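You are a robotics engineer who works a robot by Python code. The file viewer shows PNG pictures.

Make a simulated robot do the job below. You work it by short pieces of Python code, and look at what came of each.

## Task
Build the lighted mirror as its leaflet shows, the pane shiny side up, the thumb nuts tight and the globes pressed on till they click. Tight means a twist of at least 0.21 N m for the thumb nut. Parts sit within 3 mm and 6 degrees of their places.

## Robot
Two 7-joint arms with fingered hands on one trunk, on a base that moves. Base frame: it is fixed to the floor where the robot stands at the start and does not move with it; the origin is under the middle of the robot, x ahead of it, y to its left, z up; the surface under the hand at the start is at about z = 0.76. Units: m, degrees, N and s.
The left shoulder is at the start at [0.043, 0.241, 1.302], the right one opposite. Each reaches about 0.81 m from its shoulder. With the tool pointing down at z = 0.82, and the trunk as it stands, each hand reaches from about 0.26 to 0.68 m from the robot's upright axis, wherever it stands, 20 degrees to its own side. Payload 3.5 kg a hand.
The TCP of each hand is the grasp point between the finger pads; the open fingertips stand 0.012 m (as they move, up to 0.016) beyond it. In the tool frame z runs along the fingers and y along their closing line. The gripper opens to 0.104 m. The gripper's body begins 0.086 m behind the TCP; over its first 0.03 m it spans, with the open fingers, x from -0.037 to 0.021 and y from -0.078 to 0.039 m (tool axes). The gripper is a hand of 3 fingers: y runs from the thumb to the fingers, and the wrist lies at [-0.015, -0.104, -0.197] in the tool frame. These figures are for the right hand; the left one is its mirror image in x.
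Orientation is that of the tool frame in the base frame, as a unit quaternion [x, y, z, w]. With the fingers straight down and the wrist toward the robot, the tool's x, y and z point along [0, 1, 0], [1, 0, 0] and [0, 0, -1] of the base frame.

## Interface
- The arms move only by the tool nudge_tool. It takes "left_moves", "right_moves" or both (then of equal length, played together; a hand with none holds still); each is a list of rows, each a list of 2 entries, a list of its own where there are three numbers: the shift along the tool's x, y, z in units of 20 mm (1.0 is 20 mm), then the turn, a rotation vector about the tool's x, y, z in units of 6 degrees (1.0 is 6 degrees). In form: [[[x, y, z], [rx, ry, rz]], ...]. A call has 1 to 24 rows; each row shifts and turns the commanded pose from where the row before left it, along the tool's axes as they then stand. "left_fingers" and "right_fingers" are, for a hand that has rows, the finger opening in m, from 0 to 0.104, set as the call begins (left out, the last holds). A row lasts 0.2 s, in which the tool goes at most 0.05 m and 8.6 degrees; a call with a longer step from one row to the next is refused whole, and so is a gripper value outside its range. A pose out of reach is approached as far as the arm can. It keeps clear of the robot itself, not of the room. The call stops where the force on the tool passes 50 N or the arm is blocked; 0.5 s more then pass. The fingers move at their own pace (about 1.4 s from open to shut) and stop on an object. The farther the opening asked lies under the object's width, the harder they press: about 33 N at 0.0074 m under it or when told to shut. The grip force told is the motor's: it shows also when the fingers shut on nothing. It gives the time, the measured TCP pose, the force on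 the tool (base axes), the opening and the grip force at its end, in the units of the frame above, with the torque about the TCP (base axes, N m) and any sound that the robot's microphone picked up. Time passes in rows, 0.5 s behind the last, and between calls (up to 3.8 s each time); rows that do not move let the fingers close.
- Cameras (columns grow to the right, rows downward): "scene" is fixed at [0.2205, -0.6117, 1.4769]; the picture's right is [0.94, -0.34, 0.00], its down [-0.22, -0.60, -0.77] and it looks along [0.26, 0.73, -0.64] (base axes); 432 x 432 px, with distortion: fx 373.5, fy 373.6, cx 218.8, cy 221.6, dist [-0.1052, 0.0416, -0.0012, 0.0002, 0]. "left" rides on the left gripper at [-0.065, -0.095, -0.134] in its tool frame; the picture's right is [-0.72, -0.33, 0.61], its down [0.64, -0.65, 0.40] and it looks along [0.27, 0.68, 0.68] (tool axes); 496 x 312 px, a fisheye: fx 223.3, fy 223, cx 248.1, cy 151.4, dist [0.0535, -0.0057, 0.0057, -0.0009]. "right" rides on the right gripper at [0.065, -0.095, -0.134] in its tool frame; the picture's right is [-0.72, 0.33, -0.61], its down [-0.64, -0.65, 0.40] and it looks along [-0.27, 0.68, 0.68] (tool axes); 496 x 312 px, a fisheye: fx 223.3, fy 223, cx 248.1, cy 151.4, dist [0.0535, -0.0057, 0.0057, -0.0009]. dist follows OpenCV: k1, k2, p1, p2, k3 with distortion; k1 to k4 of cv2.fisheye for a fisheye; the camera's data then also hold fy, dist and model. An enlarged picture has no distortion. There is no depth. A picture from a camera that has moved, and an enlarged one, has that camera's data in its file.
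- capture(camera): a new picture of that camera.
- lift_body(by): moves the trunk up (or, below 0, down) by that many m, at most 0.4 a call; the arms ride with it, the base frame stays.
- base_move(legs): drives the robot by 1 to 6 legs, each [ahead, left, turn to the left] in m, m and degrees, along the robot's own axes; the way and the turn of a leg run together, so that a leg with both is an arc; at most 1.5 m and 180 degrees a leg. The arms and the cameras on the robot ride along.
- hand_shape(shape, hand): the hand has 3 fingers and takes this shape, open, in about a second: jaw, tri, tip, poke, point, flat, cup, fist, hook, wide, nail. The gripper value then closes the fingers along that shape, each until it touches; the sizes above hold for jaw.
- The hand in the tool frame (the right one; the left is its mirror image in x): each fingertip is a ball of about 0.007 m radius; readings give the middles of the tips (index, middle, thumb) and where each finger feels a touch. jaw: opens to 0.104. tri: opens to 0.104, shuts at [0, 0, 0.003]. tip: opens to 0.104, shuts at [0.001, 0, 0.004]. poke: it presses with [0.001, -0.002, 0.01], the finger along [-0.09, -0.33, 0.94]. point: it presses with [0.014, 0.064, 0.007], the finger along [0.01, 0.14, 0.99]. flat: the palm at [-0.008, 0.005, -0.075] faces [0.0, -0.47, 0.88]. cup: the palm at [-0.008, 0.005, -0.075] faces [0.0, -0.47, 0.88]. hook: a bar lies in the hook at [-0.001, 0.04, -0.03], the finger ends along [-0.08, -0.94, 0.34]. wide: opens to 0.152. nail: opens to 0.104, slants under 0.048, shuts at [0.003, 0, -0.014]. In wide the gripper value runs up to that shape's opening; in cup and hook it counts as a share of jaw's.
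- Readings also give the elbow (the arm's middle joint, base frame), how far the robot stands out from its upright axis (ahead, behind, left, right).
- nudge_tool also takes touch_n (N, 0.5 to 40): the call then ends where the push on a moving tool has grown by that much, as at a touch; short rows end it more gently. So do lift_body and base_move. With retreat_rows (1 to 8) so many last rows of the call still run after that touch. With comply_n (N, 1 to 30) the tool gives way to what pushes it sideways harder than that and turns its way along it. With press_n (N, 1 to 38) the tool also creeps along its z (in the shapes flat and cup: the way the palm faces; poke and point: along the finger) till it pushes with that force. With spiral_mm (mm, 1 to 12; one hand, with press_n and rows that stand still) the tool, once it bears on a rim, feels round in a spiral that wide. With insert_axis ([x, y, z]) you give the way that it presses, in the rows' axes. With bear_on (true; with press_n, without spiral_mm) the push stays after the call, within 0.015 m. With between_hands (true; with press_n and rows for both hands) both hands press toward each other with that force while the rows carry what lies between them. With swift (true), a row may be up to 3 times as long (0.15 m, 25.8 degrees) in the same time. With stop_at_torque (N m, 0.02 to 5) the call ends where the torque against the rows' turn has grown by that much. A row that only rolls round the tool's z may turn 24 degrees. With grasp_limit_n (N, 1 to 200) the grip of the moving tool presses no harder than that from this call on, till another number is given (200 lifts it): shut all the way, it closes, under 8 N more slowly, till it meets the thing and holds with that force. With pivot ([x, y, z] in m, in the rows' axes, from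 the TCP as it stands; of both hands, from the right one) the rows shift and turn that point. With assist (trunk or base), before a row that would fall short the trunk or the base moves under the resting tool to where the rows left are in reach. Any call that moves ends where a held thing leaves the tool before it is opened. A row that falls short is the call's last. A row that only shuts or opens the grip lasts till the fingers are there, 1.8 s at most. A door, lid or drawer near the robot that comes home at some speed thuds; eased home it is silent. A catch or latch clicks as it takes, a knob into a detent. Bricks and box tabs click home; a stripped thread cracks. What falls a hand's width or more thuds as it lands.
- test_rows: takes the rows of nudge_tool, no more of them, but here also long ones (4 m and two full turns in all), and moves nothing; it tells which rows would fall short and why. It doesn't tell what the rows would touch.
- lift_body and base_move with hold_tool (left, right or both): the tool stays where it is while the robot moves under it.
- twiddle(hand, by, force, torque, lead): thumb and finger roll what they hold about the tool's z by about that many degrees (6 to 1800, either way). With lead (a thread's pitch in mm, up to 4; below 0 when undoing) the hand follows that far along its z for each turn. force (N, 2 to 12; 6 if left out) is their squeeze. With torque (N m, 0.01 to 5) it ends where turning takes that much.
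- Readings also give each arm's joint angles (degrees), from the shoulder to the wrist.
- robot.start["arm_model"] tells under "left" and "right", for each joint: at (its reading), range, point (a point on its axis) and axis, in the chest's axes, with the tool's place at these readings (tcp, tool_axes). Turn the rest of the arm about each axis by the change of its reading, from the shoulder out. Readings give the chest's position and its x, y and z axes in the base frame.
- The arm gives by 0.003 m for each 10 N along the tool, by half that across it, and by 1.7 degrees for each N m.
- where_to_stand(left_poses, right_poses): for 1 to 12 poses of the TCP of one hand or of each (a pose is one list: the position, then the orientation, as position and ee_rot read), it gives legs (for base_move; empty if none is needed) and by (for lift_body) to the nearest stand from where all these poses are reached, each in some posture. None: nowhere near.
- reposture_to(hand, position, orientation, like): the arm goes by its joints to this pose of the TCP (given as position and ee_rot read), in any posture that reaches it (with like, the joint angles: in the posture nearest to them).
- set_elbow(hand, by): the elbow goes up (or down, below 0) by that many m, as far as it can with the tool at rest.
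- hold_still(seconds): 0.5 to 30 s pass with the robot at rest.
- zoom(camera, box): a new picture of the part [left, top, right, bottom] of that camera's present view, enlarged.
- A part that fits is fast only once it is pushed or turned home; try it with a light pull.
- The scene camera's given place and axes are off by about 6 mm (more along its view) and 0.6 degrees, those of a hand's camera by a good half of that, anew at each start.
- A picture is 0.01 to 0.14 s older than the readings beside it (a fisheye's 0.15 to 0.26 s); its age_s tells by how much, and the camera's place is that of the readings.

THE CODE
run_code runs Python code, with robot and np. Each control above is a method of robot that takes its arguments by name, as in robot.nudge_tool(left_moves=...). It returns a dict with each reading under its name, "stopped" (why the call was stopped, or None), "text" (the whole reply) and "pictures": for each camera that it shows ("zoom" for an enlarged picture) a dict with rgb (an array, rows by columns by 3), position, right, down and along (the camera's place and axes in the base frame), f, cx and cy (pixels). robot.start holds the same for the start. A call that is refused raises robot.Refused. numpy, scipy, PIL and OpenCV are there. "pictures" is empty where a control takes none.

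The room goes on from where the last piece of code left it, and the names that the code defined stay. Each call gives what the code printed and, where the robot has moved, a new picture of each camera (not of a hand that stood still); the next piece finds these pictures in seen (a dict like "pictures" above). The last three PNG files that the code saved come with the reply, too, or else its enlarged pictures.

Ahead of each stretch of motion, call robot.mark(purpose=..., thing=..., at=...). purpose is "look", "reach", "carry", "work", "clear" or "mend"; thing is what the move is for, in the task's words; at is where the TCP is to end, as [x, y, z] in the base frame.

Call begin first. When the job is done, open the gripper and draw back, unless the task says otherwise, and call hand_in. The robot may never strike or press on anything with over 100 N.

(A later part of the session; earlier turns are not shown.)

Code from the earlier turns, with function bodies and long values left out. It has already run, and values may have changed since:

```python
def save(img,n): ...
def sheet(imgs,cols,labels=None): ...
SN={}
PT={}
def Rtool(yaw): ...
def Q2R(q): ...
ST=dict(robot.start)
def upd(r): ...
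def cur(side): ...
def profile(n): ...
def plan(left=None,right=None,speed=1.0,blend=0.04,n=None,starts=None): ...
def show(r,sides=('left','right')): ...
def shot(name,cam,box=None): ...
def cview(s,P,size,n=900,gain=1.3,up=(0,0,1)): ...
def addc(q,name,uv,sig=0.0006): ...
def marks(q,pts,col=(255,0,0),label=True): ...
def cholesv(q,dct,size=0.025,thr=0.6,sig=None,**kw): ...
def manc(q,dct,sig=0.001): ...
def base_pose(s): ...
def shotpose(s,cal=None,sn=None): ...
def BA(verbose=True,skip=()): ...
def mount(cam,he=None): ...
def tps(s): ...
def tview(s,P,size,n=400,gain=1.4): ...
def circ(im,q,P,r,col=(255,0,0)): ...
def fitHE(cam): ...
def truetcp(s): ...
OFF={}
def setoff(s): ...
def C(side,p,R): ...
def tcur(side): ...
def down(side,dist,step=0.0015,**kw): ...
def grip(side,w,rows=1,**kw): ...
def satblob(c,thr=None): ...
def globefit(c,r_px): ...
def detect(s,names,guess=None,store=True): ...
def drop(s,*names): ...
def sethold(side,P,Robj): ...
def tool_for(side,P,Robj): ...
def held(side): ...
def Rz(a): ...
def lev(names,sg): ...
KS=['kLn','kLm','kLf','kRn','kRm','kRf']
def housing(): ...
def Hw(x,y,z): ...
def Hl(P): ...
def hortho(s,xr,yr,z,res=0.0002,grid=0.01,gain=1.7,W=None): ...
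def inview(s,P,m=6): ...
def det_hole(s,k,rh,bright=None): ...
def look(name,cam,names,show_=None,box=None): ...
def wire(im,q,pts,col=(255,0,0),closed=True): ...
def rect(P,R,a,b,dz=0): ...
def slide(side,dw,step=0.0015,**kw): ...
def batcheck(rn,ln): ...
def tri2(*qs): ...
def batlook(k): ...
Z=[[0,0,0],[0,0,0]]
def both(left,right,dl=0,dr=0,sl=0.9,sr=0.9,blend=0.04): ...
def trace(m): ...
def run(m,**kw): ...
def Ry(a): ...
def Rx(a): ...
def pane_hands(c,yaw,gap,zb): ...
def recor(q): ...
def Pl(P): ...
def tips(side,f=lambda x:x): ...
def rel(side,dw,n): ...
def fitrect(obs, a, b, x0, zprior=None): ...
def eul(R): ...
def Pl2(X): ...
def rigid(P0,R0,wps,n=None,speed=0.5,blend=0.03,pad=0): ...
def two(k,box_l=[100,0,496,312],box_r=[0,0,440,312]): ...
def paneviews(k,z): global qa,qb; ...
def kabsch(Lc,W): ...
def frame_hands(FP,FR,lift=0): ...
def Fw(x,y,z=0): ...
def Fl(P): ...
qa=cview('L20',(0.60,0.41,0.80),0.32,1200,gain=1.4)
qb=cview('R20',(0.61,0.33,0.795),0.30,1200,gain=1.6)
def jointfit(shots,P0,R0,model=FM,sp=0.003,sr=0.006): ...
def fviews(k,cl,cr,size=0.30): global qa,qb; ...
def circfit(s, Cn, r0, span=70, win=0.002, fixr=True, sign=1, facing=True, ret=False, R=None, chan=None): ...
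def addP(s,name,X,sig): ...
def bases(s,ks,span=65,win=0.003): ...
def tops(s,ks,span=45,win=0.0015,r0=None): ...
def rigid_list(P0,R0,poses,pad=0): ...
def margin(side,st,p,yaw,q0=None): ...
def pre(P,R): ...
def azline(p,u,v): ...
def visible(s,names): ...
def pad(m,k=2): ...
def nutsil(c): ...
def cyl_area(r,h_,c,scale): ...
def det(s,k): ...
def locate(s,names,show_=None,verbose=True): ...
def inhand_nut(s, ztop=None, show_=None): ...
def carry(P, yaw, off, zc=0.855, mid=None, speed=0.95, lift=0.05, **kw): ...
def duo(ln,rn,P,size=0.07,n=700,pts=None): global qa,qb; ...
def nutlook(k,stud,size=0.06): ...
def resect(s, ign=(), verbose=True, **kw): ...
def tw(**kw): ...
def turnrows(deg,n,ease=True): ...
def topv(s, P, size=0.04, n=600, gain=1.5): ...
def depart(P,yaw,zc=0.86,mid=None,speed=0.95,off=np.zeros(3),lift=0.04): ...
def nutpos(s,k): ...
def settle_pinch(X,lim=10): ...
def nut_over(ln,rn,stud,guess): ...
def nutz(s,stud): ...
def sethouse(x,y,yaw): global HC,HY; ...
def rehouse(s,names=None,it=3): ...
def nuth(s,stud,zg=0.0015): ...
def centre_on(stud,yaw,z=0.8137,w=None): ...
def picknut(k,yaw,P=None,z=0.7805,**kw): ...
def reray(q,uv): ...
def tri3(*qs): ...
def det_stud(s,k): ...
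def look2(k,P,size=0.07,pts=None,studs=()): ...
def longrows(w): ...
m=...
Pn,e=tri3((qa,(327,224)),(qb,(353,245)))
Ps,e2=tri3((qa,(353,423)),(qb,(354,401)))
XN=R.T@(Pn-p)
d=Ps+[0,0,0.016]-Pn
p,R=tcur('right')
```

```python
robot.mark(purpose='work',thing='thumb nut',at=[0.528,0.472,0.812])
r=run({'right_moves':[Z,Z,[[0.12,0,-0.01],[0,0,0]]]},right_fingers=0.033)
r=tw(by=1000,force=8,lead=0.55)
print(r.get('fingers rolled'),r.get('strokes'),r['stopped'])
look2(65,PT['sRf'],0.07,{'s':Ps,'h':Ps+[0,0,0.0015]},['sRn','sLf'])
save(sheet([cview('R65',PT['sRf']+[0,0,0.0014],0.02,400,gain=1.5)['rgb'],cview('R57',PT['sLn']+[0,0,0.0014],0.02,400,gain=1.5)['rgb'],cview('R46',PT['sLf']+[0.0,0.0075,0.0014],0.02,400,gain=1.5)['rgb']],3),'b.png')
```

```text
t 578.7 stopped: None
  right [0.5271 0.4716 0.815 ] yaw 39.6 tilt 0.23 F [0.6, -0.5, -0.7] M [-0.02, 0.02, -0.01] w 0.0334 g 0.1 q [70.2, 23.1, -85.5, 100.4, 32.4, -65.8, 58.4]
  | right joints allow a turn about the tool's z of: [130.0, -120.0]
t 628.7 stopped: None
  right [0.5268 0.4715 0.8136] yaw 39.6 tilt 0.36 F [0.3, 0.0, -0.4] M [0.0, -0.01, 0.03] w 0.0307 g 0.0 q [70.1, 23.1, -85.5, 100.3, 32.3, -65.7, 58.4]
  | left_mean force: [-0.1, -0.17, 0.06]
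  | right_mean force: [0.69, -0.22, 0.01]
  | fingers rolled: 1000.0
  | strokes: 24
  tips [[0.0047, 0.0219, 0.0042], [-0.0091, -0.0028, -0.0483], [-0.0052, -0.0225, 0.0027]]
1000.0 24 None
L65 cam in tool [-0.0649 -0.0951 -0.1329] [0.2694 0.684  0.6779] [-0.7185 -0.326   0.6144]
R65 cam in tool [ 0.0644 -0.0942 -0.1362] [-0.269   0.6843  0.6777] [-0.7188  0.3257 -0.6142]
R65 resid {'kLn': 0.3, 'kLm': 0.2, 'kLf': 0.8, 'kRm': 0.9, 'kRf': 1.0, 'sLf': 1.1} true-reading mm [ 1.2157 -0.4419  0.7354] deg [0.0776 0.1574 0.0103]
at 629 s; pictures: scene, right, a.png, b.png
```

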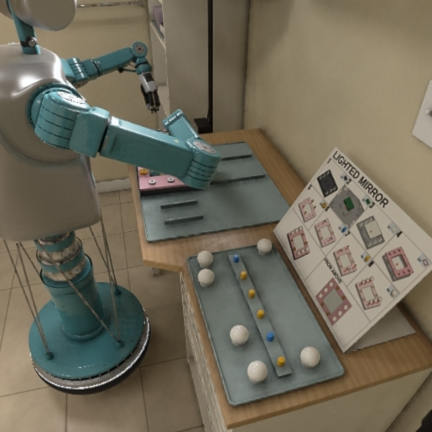

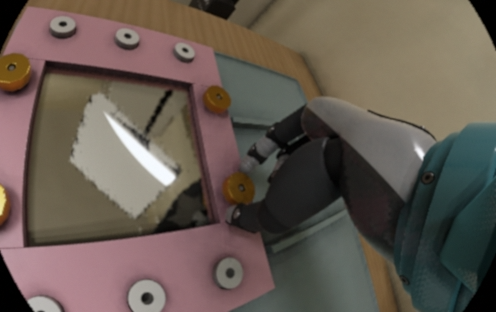

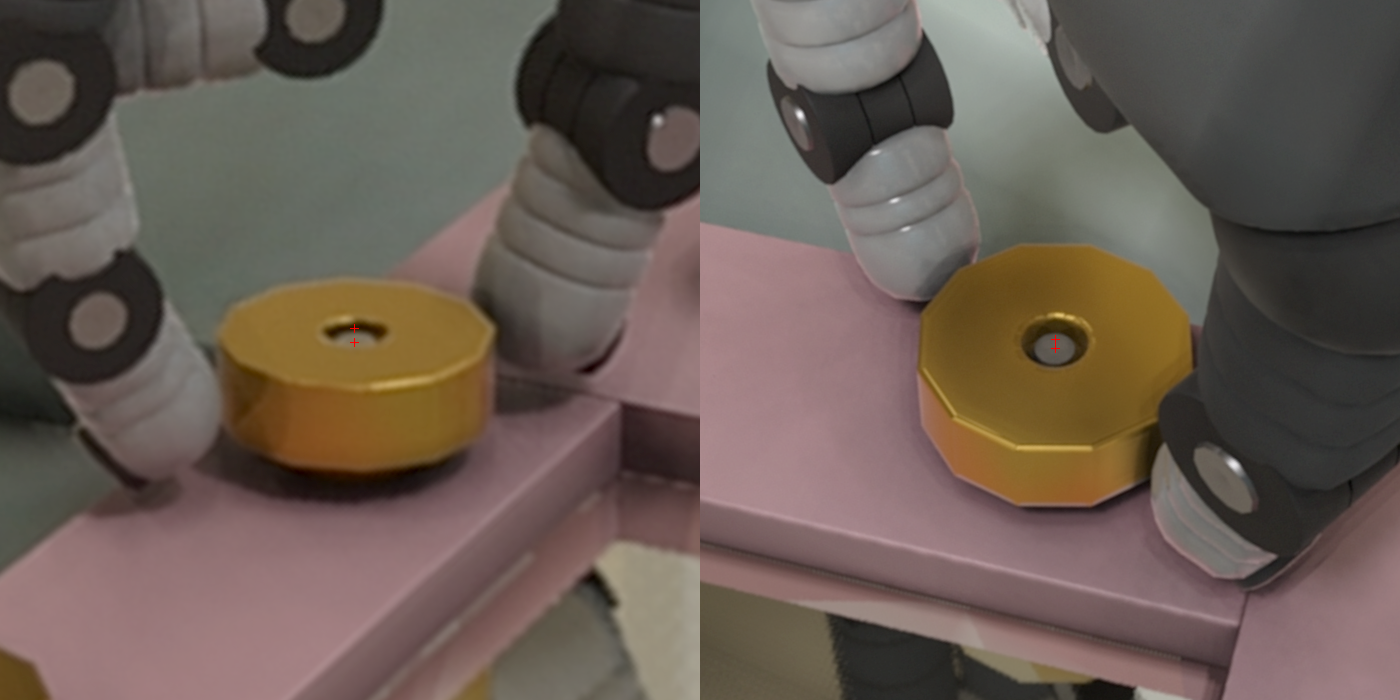

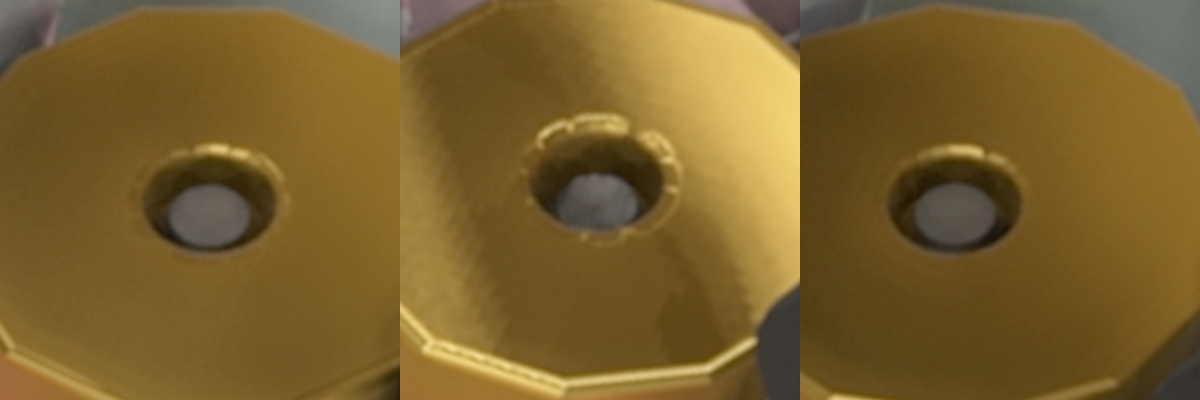

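```python
p0,R0=cur('right')
OFF['right']=(np.array([0.001,-0.0015,0.001]),np.eye(3))
R=Rtool(100); pT=Ps-R@np.array([0,0.003,0]); pT[2]=0.833
pc,Rc=C('right',pT,R)
m=pad(plan(right=[(p0+[0,0,0.013],R0),(pc,Rc)],speed=0.95,blend=0.006),0)
m['right_moves']=[Z]+m['right_moves']
print(len(m['right_moves']),robot.test_rows(**m)['text'][:200])
robot.mark(purpose='reach',thing='thumb nut',at=[float(pc[0]),float(pc[1]),0.812])
r=run(m,right_fingers=0.04)
r=upd(robot.hand_shape(shape='tri',hand='right')); show(r,['right'])
look2(66,PT['sRf'],0.12,{'s':Ps},['sRn','sLf'])
p,R=tcur('right'); print(R.T@(Ps+[0,0,0.001]-p))
```

```text
11 every row is in reach
right fingertips at the last pose, as now bent (base frame): [[0.52, 0.494, 0.828], [0.538, 0.471, 0.88], [0.538, 0.45, 0.829]]
t 631.6 stopped: None
  right [0.528  0.471  0.8319] yaw 100.3 tilt 0.34 F [0.1, 0.5, -0.9] M [0.0, -0.01, 0.01] w 0.0383 g 0.1 q [78.7, 23.5, -86.6, 81.2, 93.4, -50.8, -36.8]
  | right joints allow a turn about the tool's z of: [190.0, -60.0]
t 632.5 stopped: None
  right [0.5277 0.4713 0.832 ] yaw 100.1 tilt 0.26 F [0.5, 0.6, -0.8] M [-0.01, -0.03, -0.03] w 0.1008 g 0.1 q [78.7, 23.5, -86.7, 81.3, 93.3, -50.8, -36.6]
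L66 cam in tool [-0.0648 -0.095  -0.133 ] [0.2694 0.684  0.6779] [-0.7184 -0.326   0.6145]
R66 cam in tool [ 0.0622 -0.0965 -0.1359] [-0.2694  0.6839  0.678 ] [-0.718   0.3265 -0.6147]
R66 resid {'kLn': 0.1, 'kLm': 0.6, 'kRn': 0.8, 'kRm': 0.9, 'kRf': 0.9, 'sRn': 1.9} true-reading mm [ 3.458  -2.2262  1.0086] deg [-0.0191 -0.1629 -0.0047]
[0.0011 0.0038 0.0207]
at 632 s; pictures: scene, right, a.png
```

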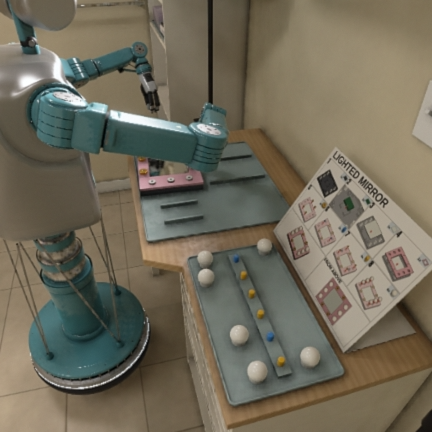

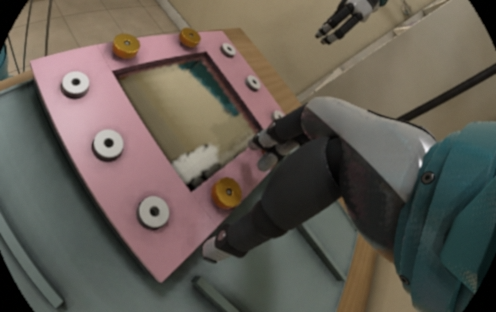

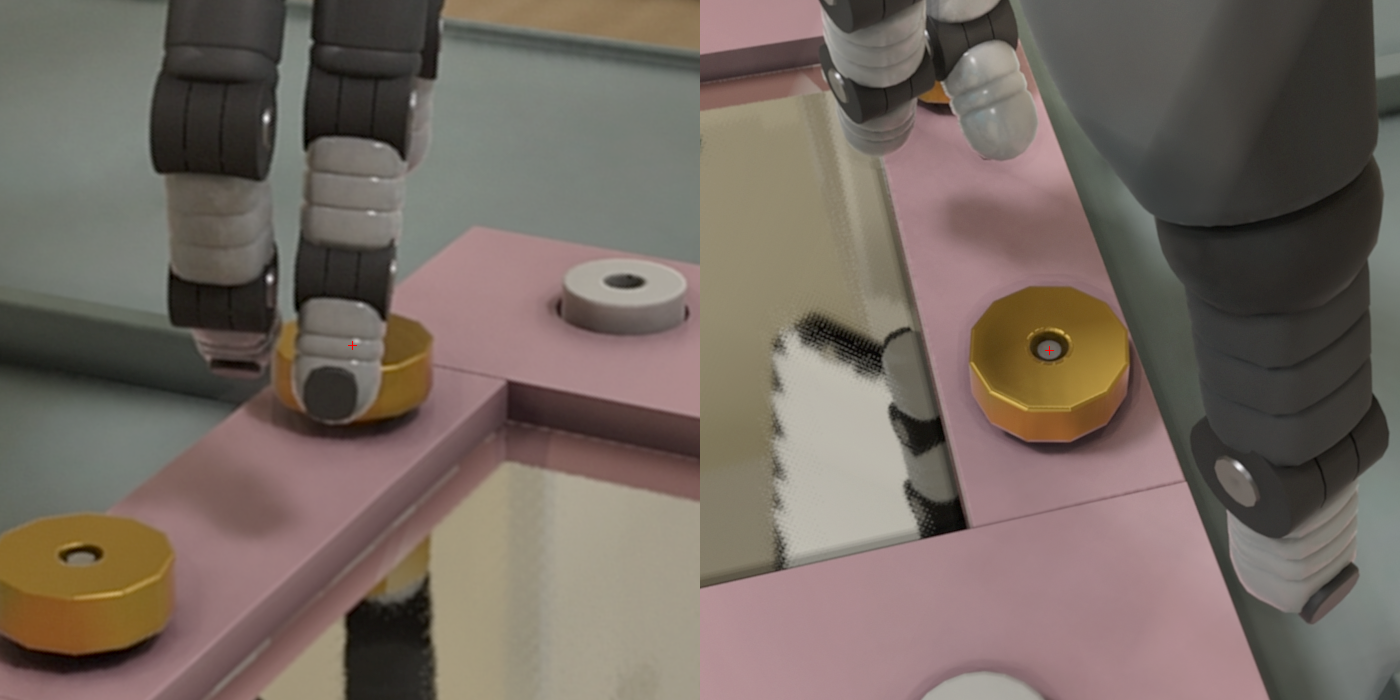

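```python
p,R=tcur('right'); X=R.T@(Ps+[0,0,0.001]-p); d=X-np.array([0.0003,0.0028,0.0012])
robot.mark(purpose='work',thing='thumb nut',at=list(map(float,cur('right')[0]+R@d)))
r=run({'right_moves':rel('right',R@d,6)+[Z]},right_fingers=0.04)
shot('R67','right',[0,0,400,312]); locate('R67',KS)
p,R=tcur('right'); X=R.T@(Ps+[0,0,0.001]-p); print(X); d=X-np.array([0.0003,0.0028,0.0012])
if np.abs(d).max()<0.003:
    r=run({'right_moves':[[list(map(float,d/0.02)),[0,0,0]],Z,Z,Z,Z]},right_fingers=0.0,grasp_limit_n=22); print(ST['right_fingertips'])
    if ST['right_gripper_force']>15 and ST['right_grip_width']>0.012:
        r=run({'right_moves':turnrows(30,12,ease=False)},pivot=[0.0,0.0015,0.0],stop_at_torque=0.24); print(ST['right_fingertips'])
        shot('R68','right',[0,0,400,312]); locate('R68',KS)
        P=Ps*[1,1,0]+[0,0,0.8123]
        save(sheet([topv(s,P,n=500) for s in ['R67','R68']],2),'a.png')
```

```text
t 634.3 stopped: None
  right [0.5287 0.4735 0.8112] yaw 100.1 tilt 0.26 F [0.0, 0.0, 0.5] M [0.01, 0.03, 0.02] w 0.039 g 0.1 q [76.6, 22.5, -86.9, 79.2, 92.6, -49.4, -38.3]
  | right joints allow a turn about the tool's z of: [190.0, -60.0]
R67 cam in tool [ 0.0654 -0.0971 -0.138 ] [-0.2694  0.684   0.6779] [-0.7187  0.3258 -0.6143]
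R67 resid {'kLn': 0.1, 'kLm': 0.2, 'kRn': 0.5, 'kRm': 1.0, 'kRf': 0.5} true-reading mm [ 1.1958 -3.2367  1.8998] deg [-0.0372 -0.0967  0.0054]
[-0.0001  0.0024  0.0008]
t 636.1 stopped: None
  right [0.5287 0.4736 0.8112] yaw 100.2 tilt 0.36 F [-1.6, 1.0, 0.0] M [0.07, 0.0, 0.05] w 0.0191 g 15.0 q [76.5, 22.5, -86.9, 79.2, 92.6, -49.4, -38.4]
  | left_mean force: [0.04, -0.09, 0.33]
  | right_mean force: [-0.1, 0.47, 0.18]
  | right_touch: [[0.0072, 0.0122, 0.004], [-0.0069, 0.0114, 0.0034], [0.0009, -0.0131, 0.0036]]
  | right joints allow a turn about the tool's z of: [190.0, -60.0]
[[0.0089, 0.0168, 0.0043], [-0.01, 0.0146, 0.004], [-0.0012, -0.018, 0.0023]]
at 636 s; pictures: scene, right, 3484_zoom.png, 3485_zoom.png, 3486_zoom.png
```

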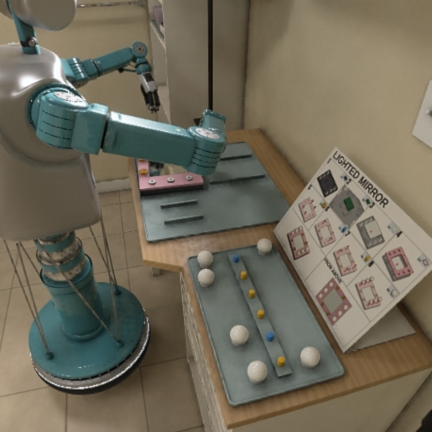

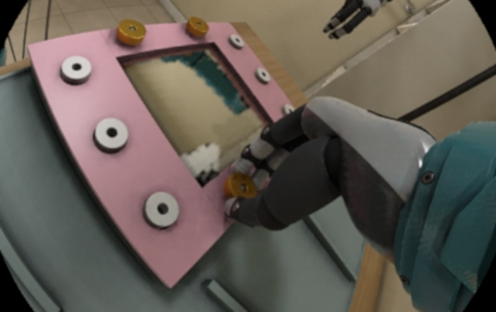

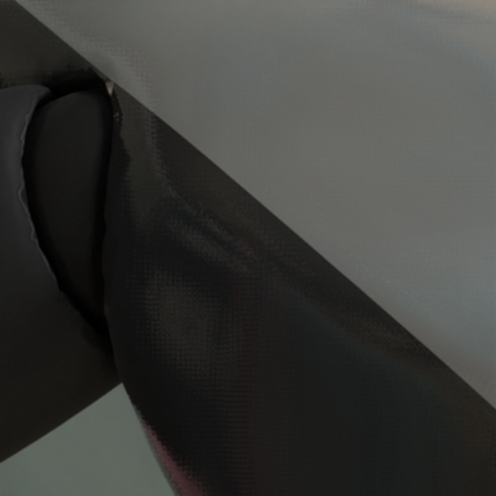

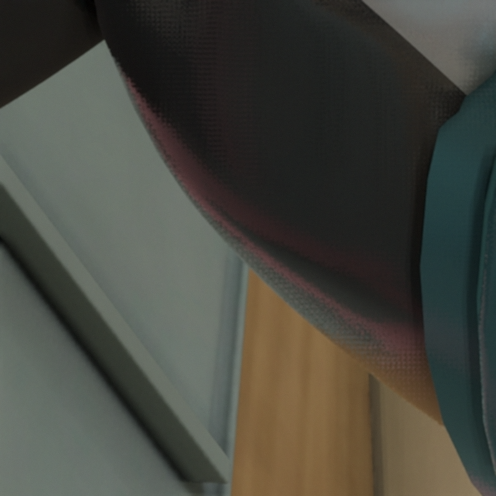

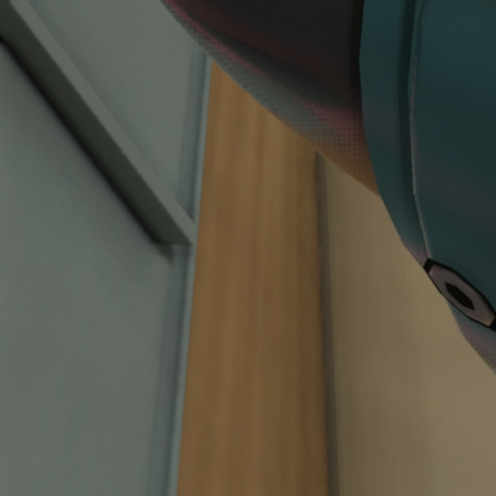

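```python
r=run({'right_moves':turnrows(30,12,ease=False)},pivot=[0.0,0.0005,0.0],stop_at_torque=0.22); print(ST['right_fingertips'])
shot('R68','right',[0,0,400,312]); locate('R68',KS)
P=Ps*[1,1,0]+[0,0,0.8123]
save(sheet([topv(s,P,n=500) for s in ['R67','R68']],2),'a.png')
```

```text
t 639.0 stopped: None
  right [0.5284 0.4733 0.8121] yaw 70.2 tilt 0.32 F [-0.8, -2.7, -1.7] M [0.01, 0.01, 0.05] w 0.0169 g 20.6 q [77.6, 26.2, -91.7, 93.6, 58.5, -44.9, 18.7]
  | right_touch: [[0.008, 0.0108, 0.0046], [-0.0072, 0.0099, 0.0035], [0.0011, -0.0137, 0.0026]]
  | right joints allow a turn about the tool's z of: [160.0, -90.0]
[[0.0103, 0.015, 0.0039], [-0.0087, 0.0141, 0.003], [-0.0016, -0.0189, 0.003]]
R68 cam in tool [ 0.0637 -0.0957 -0.1361] [-0.2694  0.6849  0.677 ] [-0.7193  0.3243 -0.6144]
R68 resid {'kLn': 0.2, 'kLm': 0.2, 'kLf': 0.2, 'kRn': 0.2, 'kRm': 1.3, 'kRf': 1.1} true-reading mm [ 1.3046 -2.0182  1.5361] deg [-0.1379  0.0586 -0.0704]
at 639 s; pictures: scene, right, a.png
```

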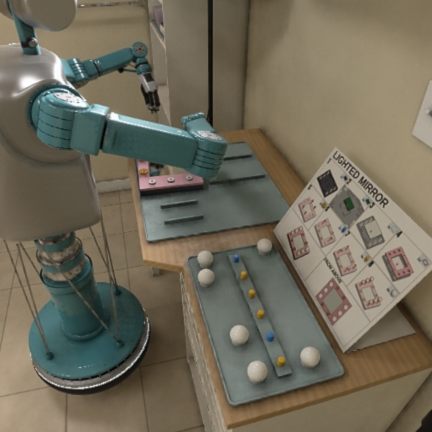

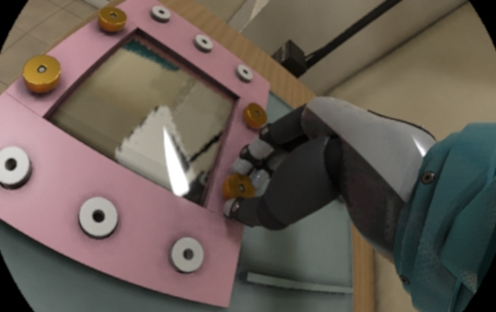

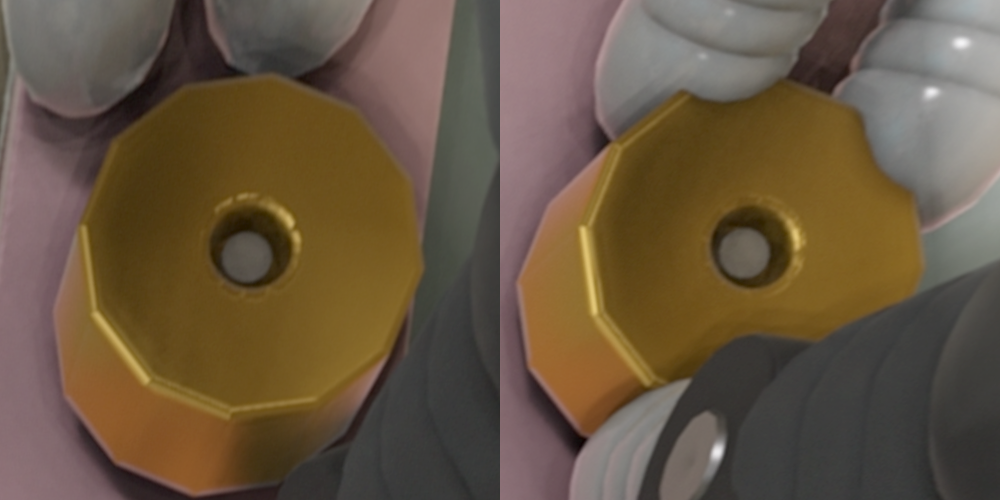

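```python
r=run({'right_moves':turnrows(36,12,ease=False)},pivot=[0.0,0.0,0.0],stop_at_torque=0.2); print(ST['right_fingertips'])
shot('R69','right',[0,0,400,312]); locate('R69',KS)
save(sheet([topv(s,P,n=500) for s in ['R68','R69']],2),'a.png')
```

```text
t 641.8 stopped: None
  right [0.5287 0.4725 0.8114] yaw 34.2 tilt 0.51 F [-3.9, -3.2, 0.0] M [-0.03, 0.01, 0.03] w 0.0169 g 22.3 q [70.1, 21.5, -86.1, 100.2, 29.3, -70.0, 64.4]
  | right_touch: [[0.0078, 0.0113, 0.0041], [-0.0074, 0.0085, 0.0028], [0.0013, -0.0137, 0.0031]]
  | right joints allow a turn about the tool's z of: [120.0, -120.0]
[[0.0096, 0.0154, 0.0042], [-0.0102, 0.0137, 0.0022], [-0.0001, -0.0181, 0.0027]]
R69 cam in tool [ 0.064  -0.0952 -0.1367] [-0.2685  0.6843  0.678 ] [-0.7203  0.3247 -0.613 ]
R69 resid {'kLn': 0.6, 'kLm': 0.4, 'kLf': 0.0, 'kRf': 0.2} true-reading mm [-0.4135 -0.7345  3.0883] deg [-0.3712  0.1041  0.6518]
at 642 s; pictures: scene, right, a.png
```

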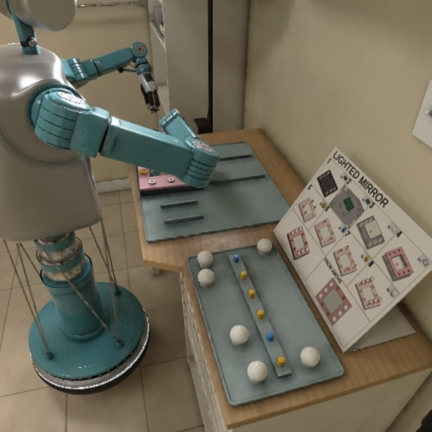

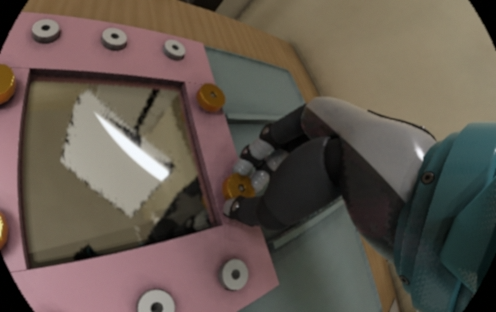

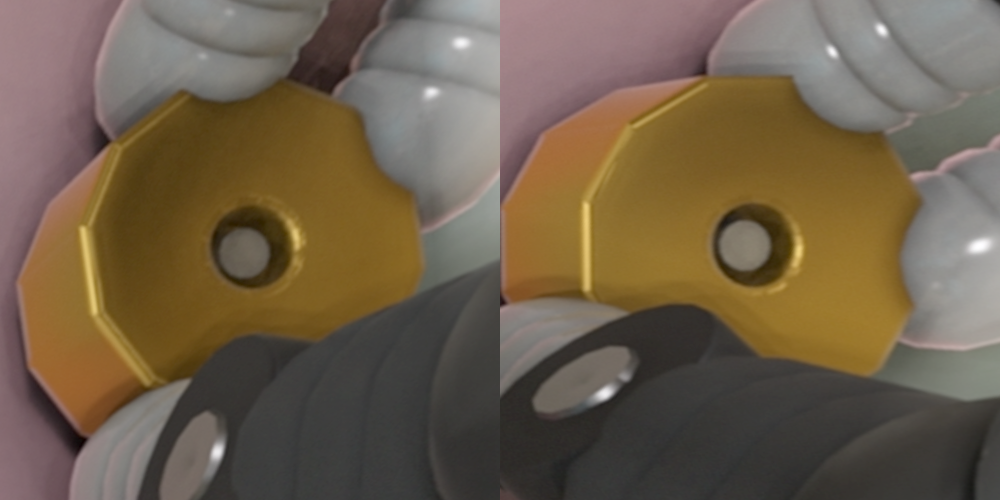

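```python
r=run({'right_moves':turnrows(36,12,ease=False)},pivot=[0.0,0.0,0.0],stop_at_torque=0.2); print(ST['right_fingertips'])
shot('R70','right',[0,0,400,312]); locate('R70',KS)
save(sheet([topv(s,P,n=500) for s in ['R69','R70']],2),'a.png')
```

```text
t 644.4 stopped: None
  right [0.5267 0.4713 0.8131] yaw -1.8 tilt 0.41 F [-4.0, -3.3, -1.4] M [0.0, 0.01, -0.01] w 0.017 g 21.9 q [65.2, 10.0, -81.9, 93.8, 19.7, -96.4, 92.6]
  | right_touch: [[0.0074, 0.0113, 0.0036], [-0.0081, 0.0088, 0.0028], [0.0009, -0.0134, 0.0032]]
  | right joints allow a turn about the tool's z of: [90.0, -160.0]
[[0.0096, 0.0154, 0.0042], [-0.0102, 0.0137, 0.0022], [-0.0001, -0.0181, 0.0027]]
R70 cam in tool [ 0.0652 -0.0924 -0.1355] [-0.2695  0.683   0.6789] [-0.7176  0.3277 -0.6146]
R70 resid {'kLm': 0.9, 'kLf': 0.6, 'kRf': 0.4} true-reading mm [1.2291 1.328  0.6887] deg [-0.5083  0.3255  1.2446]
at 644 s; pictures: scene, right, a.png
```

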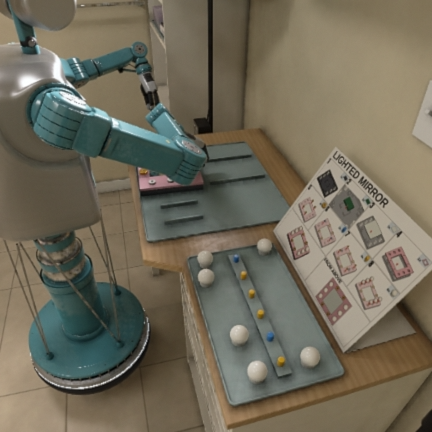

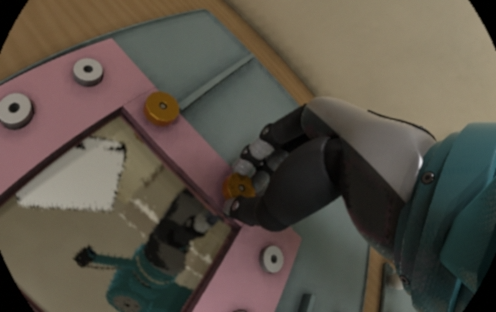

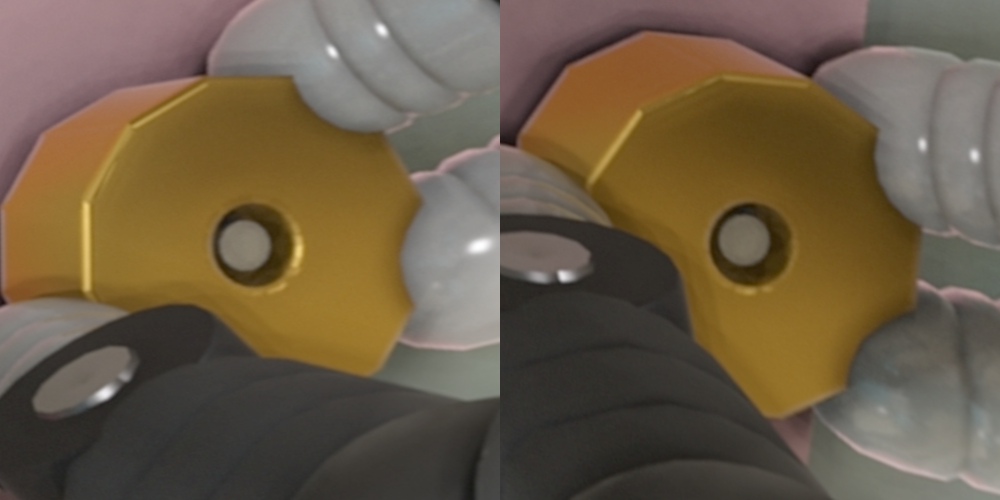

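```python
def depthview(s,P): 
    q=cview(s,P,0.012,400,gain=1.7); el=np.degrees(np.arcsin(-q['along'][2])); return q['rgb'],'%s %.1f'%(s,el)
p,R=tcur('right')
L=[depthview('R70',Ps+[0,0,0.001]),depthview('R65',Ps+[0,0,0.001]),depthview('R50',PT['sLf']+[-0.0005,-0.0005,0.0014]),depthview('R58',PT['sLn']+[0,0,0.0014])]
save(sheet([l[0] for l in L],4,[l[1] for l in L]),'a.png')
```

```text
at 644 s; pictures: a.png
```

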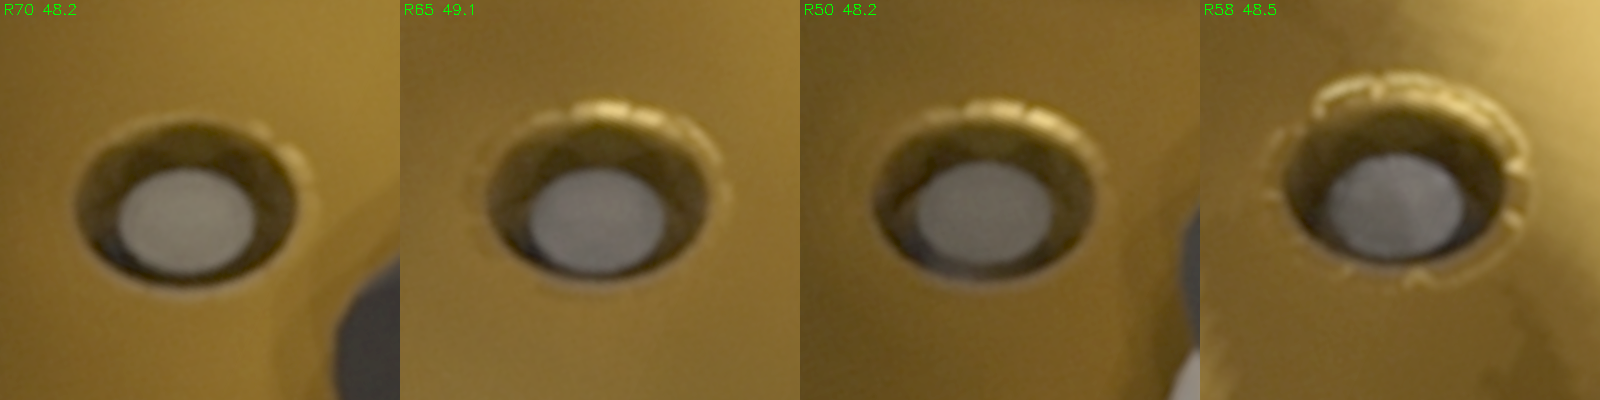

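```python
grip('right',0.037,1)
r=run({'right_moves':turnrows(-96,7)+[Z]},pivot=[0.0,0.0,0.0])
shot('L71','left',[100,0,400,200]); SN['L71']=SN['L41'].copy(); rehouse('L71')
shot('R71','right',[0,0,400,312]); locate('R71',KS)
def stud_tool(s,k):
    # nut top centre in the tool frame, from the stud's top seen in its hole
    c,uv,im=det_stud(s,k); o,dd=reray(c,uv); X=o+dd*(0.8108-o[2])/dd[2]; p,R=tcur('right'); return R.T@(X+[0,0,0.0014]-p),X,im
X,Pw,im=stud_tool('R71','sRf'); print(X,Pw-PT['sRf']); save(im,'a.png')
```

```text
t 646.6 stopped: None
  right [0.5264 0.4712 0.813 ] yaw -1.8 tilt 0.47 F [0.2, 0.0, 0.2] M [-0.02, -0.01, 0.0] w 0.0367 g 0.0 q [65.2, 10.0, -81.9, 93.9, 19.6, -96.6, 92.7]
  | left_mean force: [0.18, 0.04, 0.28]
  | right_mean force: [-0.44, -0.8, -0.2]
  | right joints allow a turn about the tool's z of: [90.0, -160.0]
  tips [[0.0088, 0.0251, 0.0036], [-0.0095, 0.0249, 0.0041], [-0.001, -0.0268, 0.0032]]
t 648.4 stopped: None
  right [0.5279 0.4732 0.8133] yaw 94.1 tilt 0.41 F [-1.0, 0.6, -0.3] M [-0.02, 0.01, -0.01] w 0.037 g 0.1 q [78.2, 24.0, -90.1, 82.7, 88.7, -44.9, -28.2]
  | right joints allow a turn about the tool's z of: [180.0, -60.0]
L71 cam in tool [-0.0649 -0.095  -0.133 ] [0.2694 0.6839 0.678 ] [-0.7184 -0.3261  0.6144]
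L71 ['kLn', 'kLm', 'kLf', 'kRn', 'kRm', 'kRf'] [0.4489 0.5289 0.8054] -7.7380380094978864 [0.11 0.05 0.07 0.07 0.16 0.14]
R71 cam in tool [ 0.0648 -0.0961 -0.1366] [-0.2676  0.6833  0.6794] [-0.7198  0.327  -0.6123]
R71 resid {'kLn': 0.4, 'kLm': 0.1, 'kLf': 0.4, 'kRn': 0.3, 'kRm': 1.0, 'kRf': 0.9} true-reading mm [ 2.7595 -2.4694  1.0692] deg [-0.2102  0.1791 -0.642 ]
[0.0007 0.0024 0.0022] [0.     0.0001 0.0001]
at 648 s; pictures: scene, right, a.png
```

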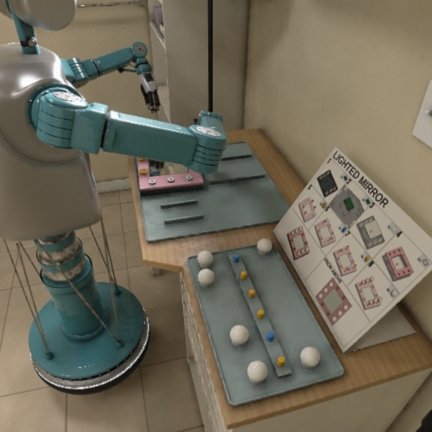

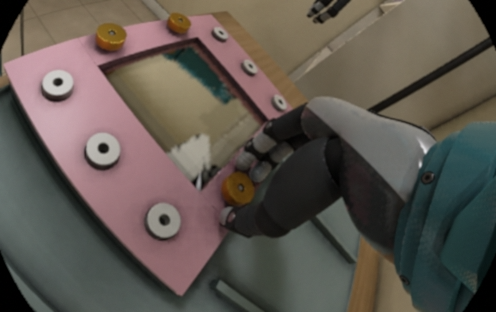

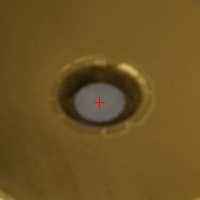

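```python
d=X-np.array([0.0003,0.002,0.0012])
r=run({'right_moves':[[list(map(float,d/0.02)),[0,0,0]],Z,Z,Z,Z]},right_fingers=0.0,grasp_limit_n=22); print(ST['right_fingertips'])
r=run({'right_moves':turnrows(40,16,ease=False)},pivot=[0.0,0.0,0.0],stop_at_torque=0.2); print(ST['right_fingertips'])
shot('R72','right',[0,0,400,312]); locate('R72',KS)
save(sheet([topv(s,P,n=500) for s in ['R71','R72']],2),'a.png')
```

```text
t 649.9 stopped: None
  right [0.527  0.4733 0.8106] yaw 94.0 tilt 0.26 F [1.2, 1.5, -0.2] M [0.03, -0.01, 0.0] w 0.0172 g 15.7 q [78.2, 23.4, -90.2, 82.1, 88.6, -45.3, -27.9]
  | left_mean force: [0.17, 0.07, -0.03]
  | right_mean force: [0.23, 0.75, 0.25]
  | right_touch: [[0.0076, 0.0112, 0.0038], [-0.008, 0.0087, 0.0033], [-0.0001, -0.0134, 0.0018]]
  | right joints allow a turn about the tool's z of: [180.0, -60.0]
[[0.0093, 0.0127, 0.0039], [-0.0088, 0.0122, 0.0038], [0.0001, -0.0167, 0.0013]]
t 654.3 stopped: None
  right [0.5271 0.4728 0.8111] yaw 54.3 tilt 0.11 F [1.2, -0.2, 0.7] M [0.05, 0.01, 0.17] w 0.0131 g 21.9 q [74.7, 25.4, -90.1, 97.9, 42.3, -53.5, 43.1]
  | right_touch: [[0.0089, 0.0098, 0.0041], [-0.0063, 0.0096, 0.0028], [-0.0003, -0.0137, 0.0025]]
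  | right joints allow a turn about the tool's z of: [140.0, -100.0]
[[0.0094, 0.0115, 0.0038], [-0.0092, 0.0137, 0.0029], [-0.0017, -0.0164, 0.0023]]
R72 cam in tool [ 0.0627 -0.0944 -0.1369] [-0.269   0.6831  0.679 ] [-0.7177  0.328  -0.6142]
R72 resid {'kLn': 0.3, 'kLm': 0.4, 'kLf': 0.1, 'kRn': 0.3, 'kRm': 1.3, 'kRf': 0.9} true-reading mm [ 2.2866 -1.4537  2.0798] deg [-0.3138  0.0667  0.1651]
at 654 s; pictures: scene, right, a.png
```

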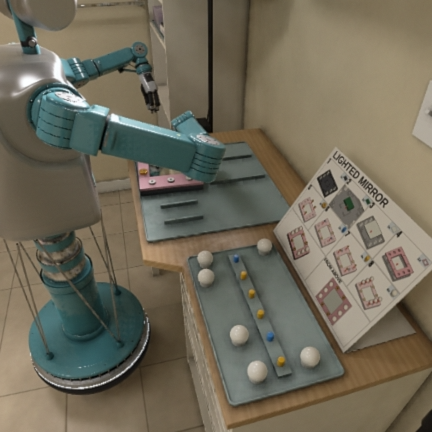

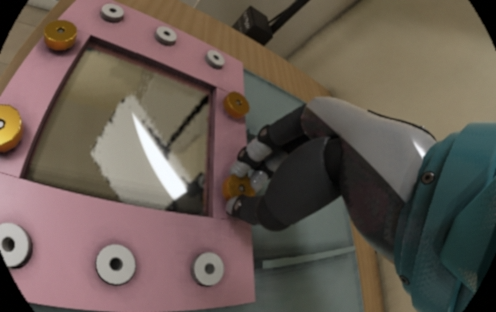

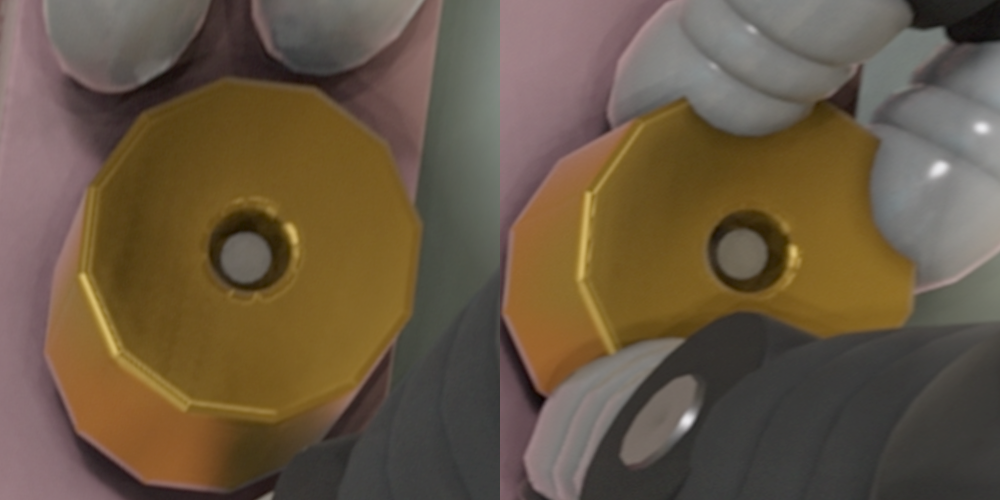

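```python
def snug(target=0.27,step=12,maxn=4):
    for i in range(maxn):
        M=ST['right_moment'][2]
        if M>=target or ST['right_grip_width']<0.008: break
        deg=float(np.clip((target+0.02-M)*130,6,24))
        r=run({'right_moves':turnrows(deg,max(3,int(deg/2.5)),ease=False)},stop_at_torque=max(0.06,target+0.03-M)); print(deg,ST['right_fingertips'])
        if r['stopped'] and 'torque' not in r['stopped']: break
snug(maxn=2)
shot('R73','right',[0,0,400,312]); locate('R73',KS)
save(sheet([topv(s,P,n=500) for s in ['R72','R73']],2),'a.png')
```

```text
t 656.2 stopped: None
  right [0.5267 0.4725 0.811 ] yaw 39.1 tilt 0.32 F [4.7, 2.6, -0.4] M [0.07, 0.0, 0.29] w 0.0136 g 21.6 q [71.1, 22.9, -87.2, 100.4, 31.4, -65.6, 60.5]
  | right_touch: [[0.0094, 0.0102, 0.0038], [-0.0076, 0.0093, 0.0027], [0.0007, -0.0139, 0.0026]]
  | right joints allow a turn about the tool's z of: [130.0, -120.0]
15.600000000000003 [[0.009, 0.0112, 0.0035], [-0.0092, 0.0137, 0.0029], [-0.0017, -0.0164, 0.0023]]
R73 cam in tool [ 0.0631 -0.0934 -0.1365] [-0.2696  0.6826  0.6792] [-0.7209  0.3245 -0.6123]
R73 resid {'kLn': 0.0, 'kLm': 0.0, 'kLf': 0.5, 'kRm': 1.1, 'kRf': 1.1} true-reading mm [ 2.1943 -0.9018  1.9963] deg [-0.3303  0.1634  0.5252]
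at 656 s; pictures: scene, right, a.png
```

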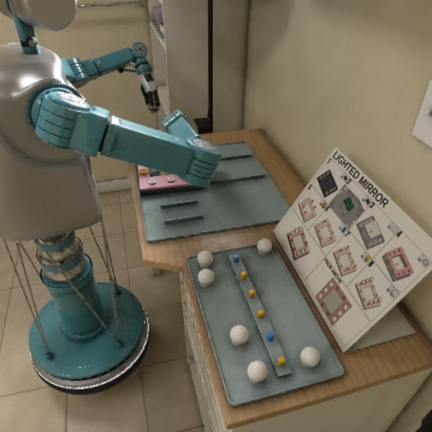

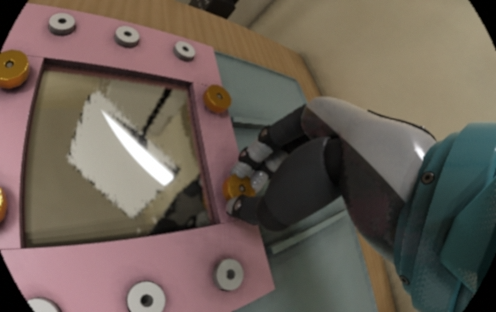

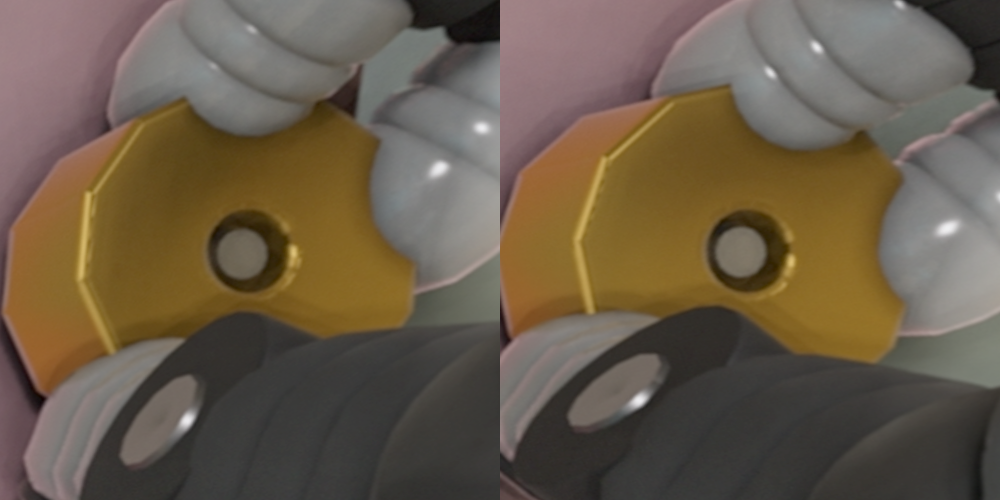

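```python
robot.mark(purpose='clear',thing='thumb nut',at=list(map(float,cur('right')[0])))
grip('right',0.042,1)
OFF['right']=(np.array([0.002,-0.0025,0.0012]),np.eye(3))
p0,R0=cur('right'); R=Rtool(112); pT=PT['sLn']-R@np.array([0,0.0028,0]); pT[2]=0.829; pc,Rc=C('right',pT,R)
m=pad(plan(right=[((p0[0],p0[1],0.842),R0),((pc[0]+0.01,pc[1]-0.007,0.842),Rc),(pc,Rc)],speed=0.9,blend=0.015),1)
print(len(m['right_moves']),robot.test_rows(**m)['text'][:200])
robot.mark(purpose='reach',thing='thumb nut',at=[float(pc[0]),float(pc[1]),0.812])
r=run(m)
look2(74,PT['sLn'],0.1,{'s':PT['sLn']},['sRn','sLf','sRf','sLn'])
X,Pw,im=stud_tool('R74','sLn'); print(X,Pw-PT['sLn'])
```

```text
t 658.0 stopped: None
  right [0.5266 0.4725 0.811 ] yaw 38.9 tilt 0.32 F [-0.1, 0.7, 1.1] M [0.0, 0.01, 0.03] w 0.0439 g 0.0 q [71.0, 22.8, -87.2, 100.2, 31.4, -65.6, 60.5]
  | left_mean force: [0.0, 0.06, -0.01]
  | right_mean force: [0.87, -0.12, 0.09]
  | right joints allow a turn about the tool's z of: [130.0, -120.0]
  tips [[0.0074, 0.0282, 0.0044], [-0.0091, 0.0283, 0.0042], [-0.0005, -0.0299, 0.0027]]
14 every row is in reach
right fingertips at the last pose, as now bent (base frame): [[0.352, 0.61, 0.824], [0.368, 0.616, 0.824], [0.381, 0.559, 0.826]]
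t 661.0 stopped: None
  right [0.373  0.5872 0.8292] yaw 111.7 tilt 0.69 F [-0.5, 0.2, 0.3] M [-0.01, -0.02, -0.03] w 0.0439 g 0.0 q [79.3, 3.7, -94.5, 86.7, 81.2, -48.2, -17.4]
  | right joints allow a turn about the tool's z of: [130.0, -60.0]
L74 cam in tool [-0.0648 -0.0949 -0.1329] [0.2692 0.6839 0.6781] [-0.7186 -0.3261  0.6142]
R74 cam in tool [ 0.0647 -0.0958 -0.136 ] [-0.2684  0.6846  0.6777] [-0.7192  0.3256 -0.6138]
R74 resid {'kLm': 0.6, 'kLf': 0.3, 'sRn': 0.3, 'sLn': 0.4} true-reading mm [ 3.0758 -3.561   2.8336] deg [-0.0242 -0.1779  0.0723]
[0.0061 0.0048 0.0198] [0.     0.0001 0.    ]
at 661 s; pictures: scene, right, a.png
```

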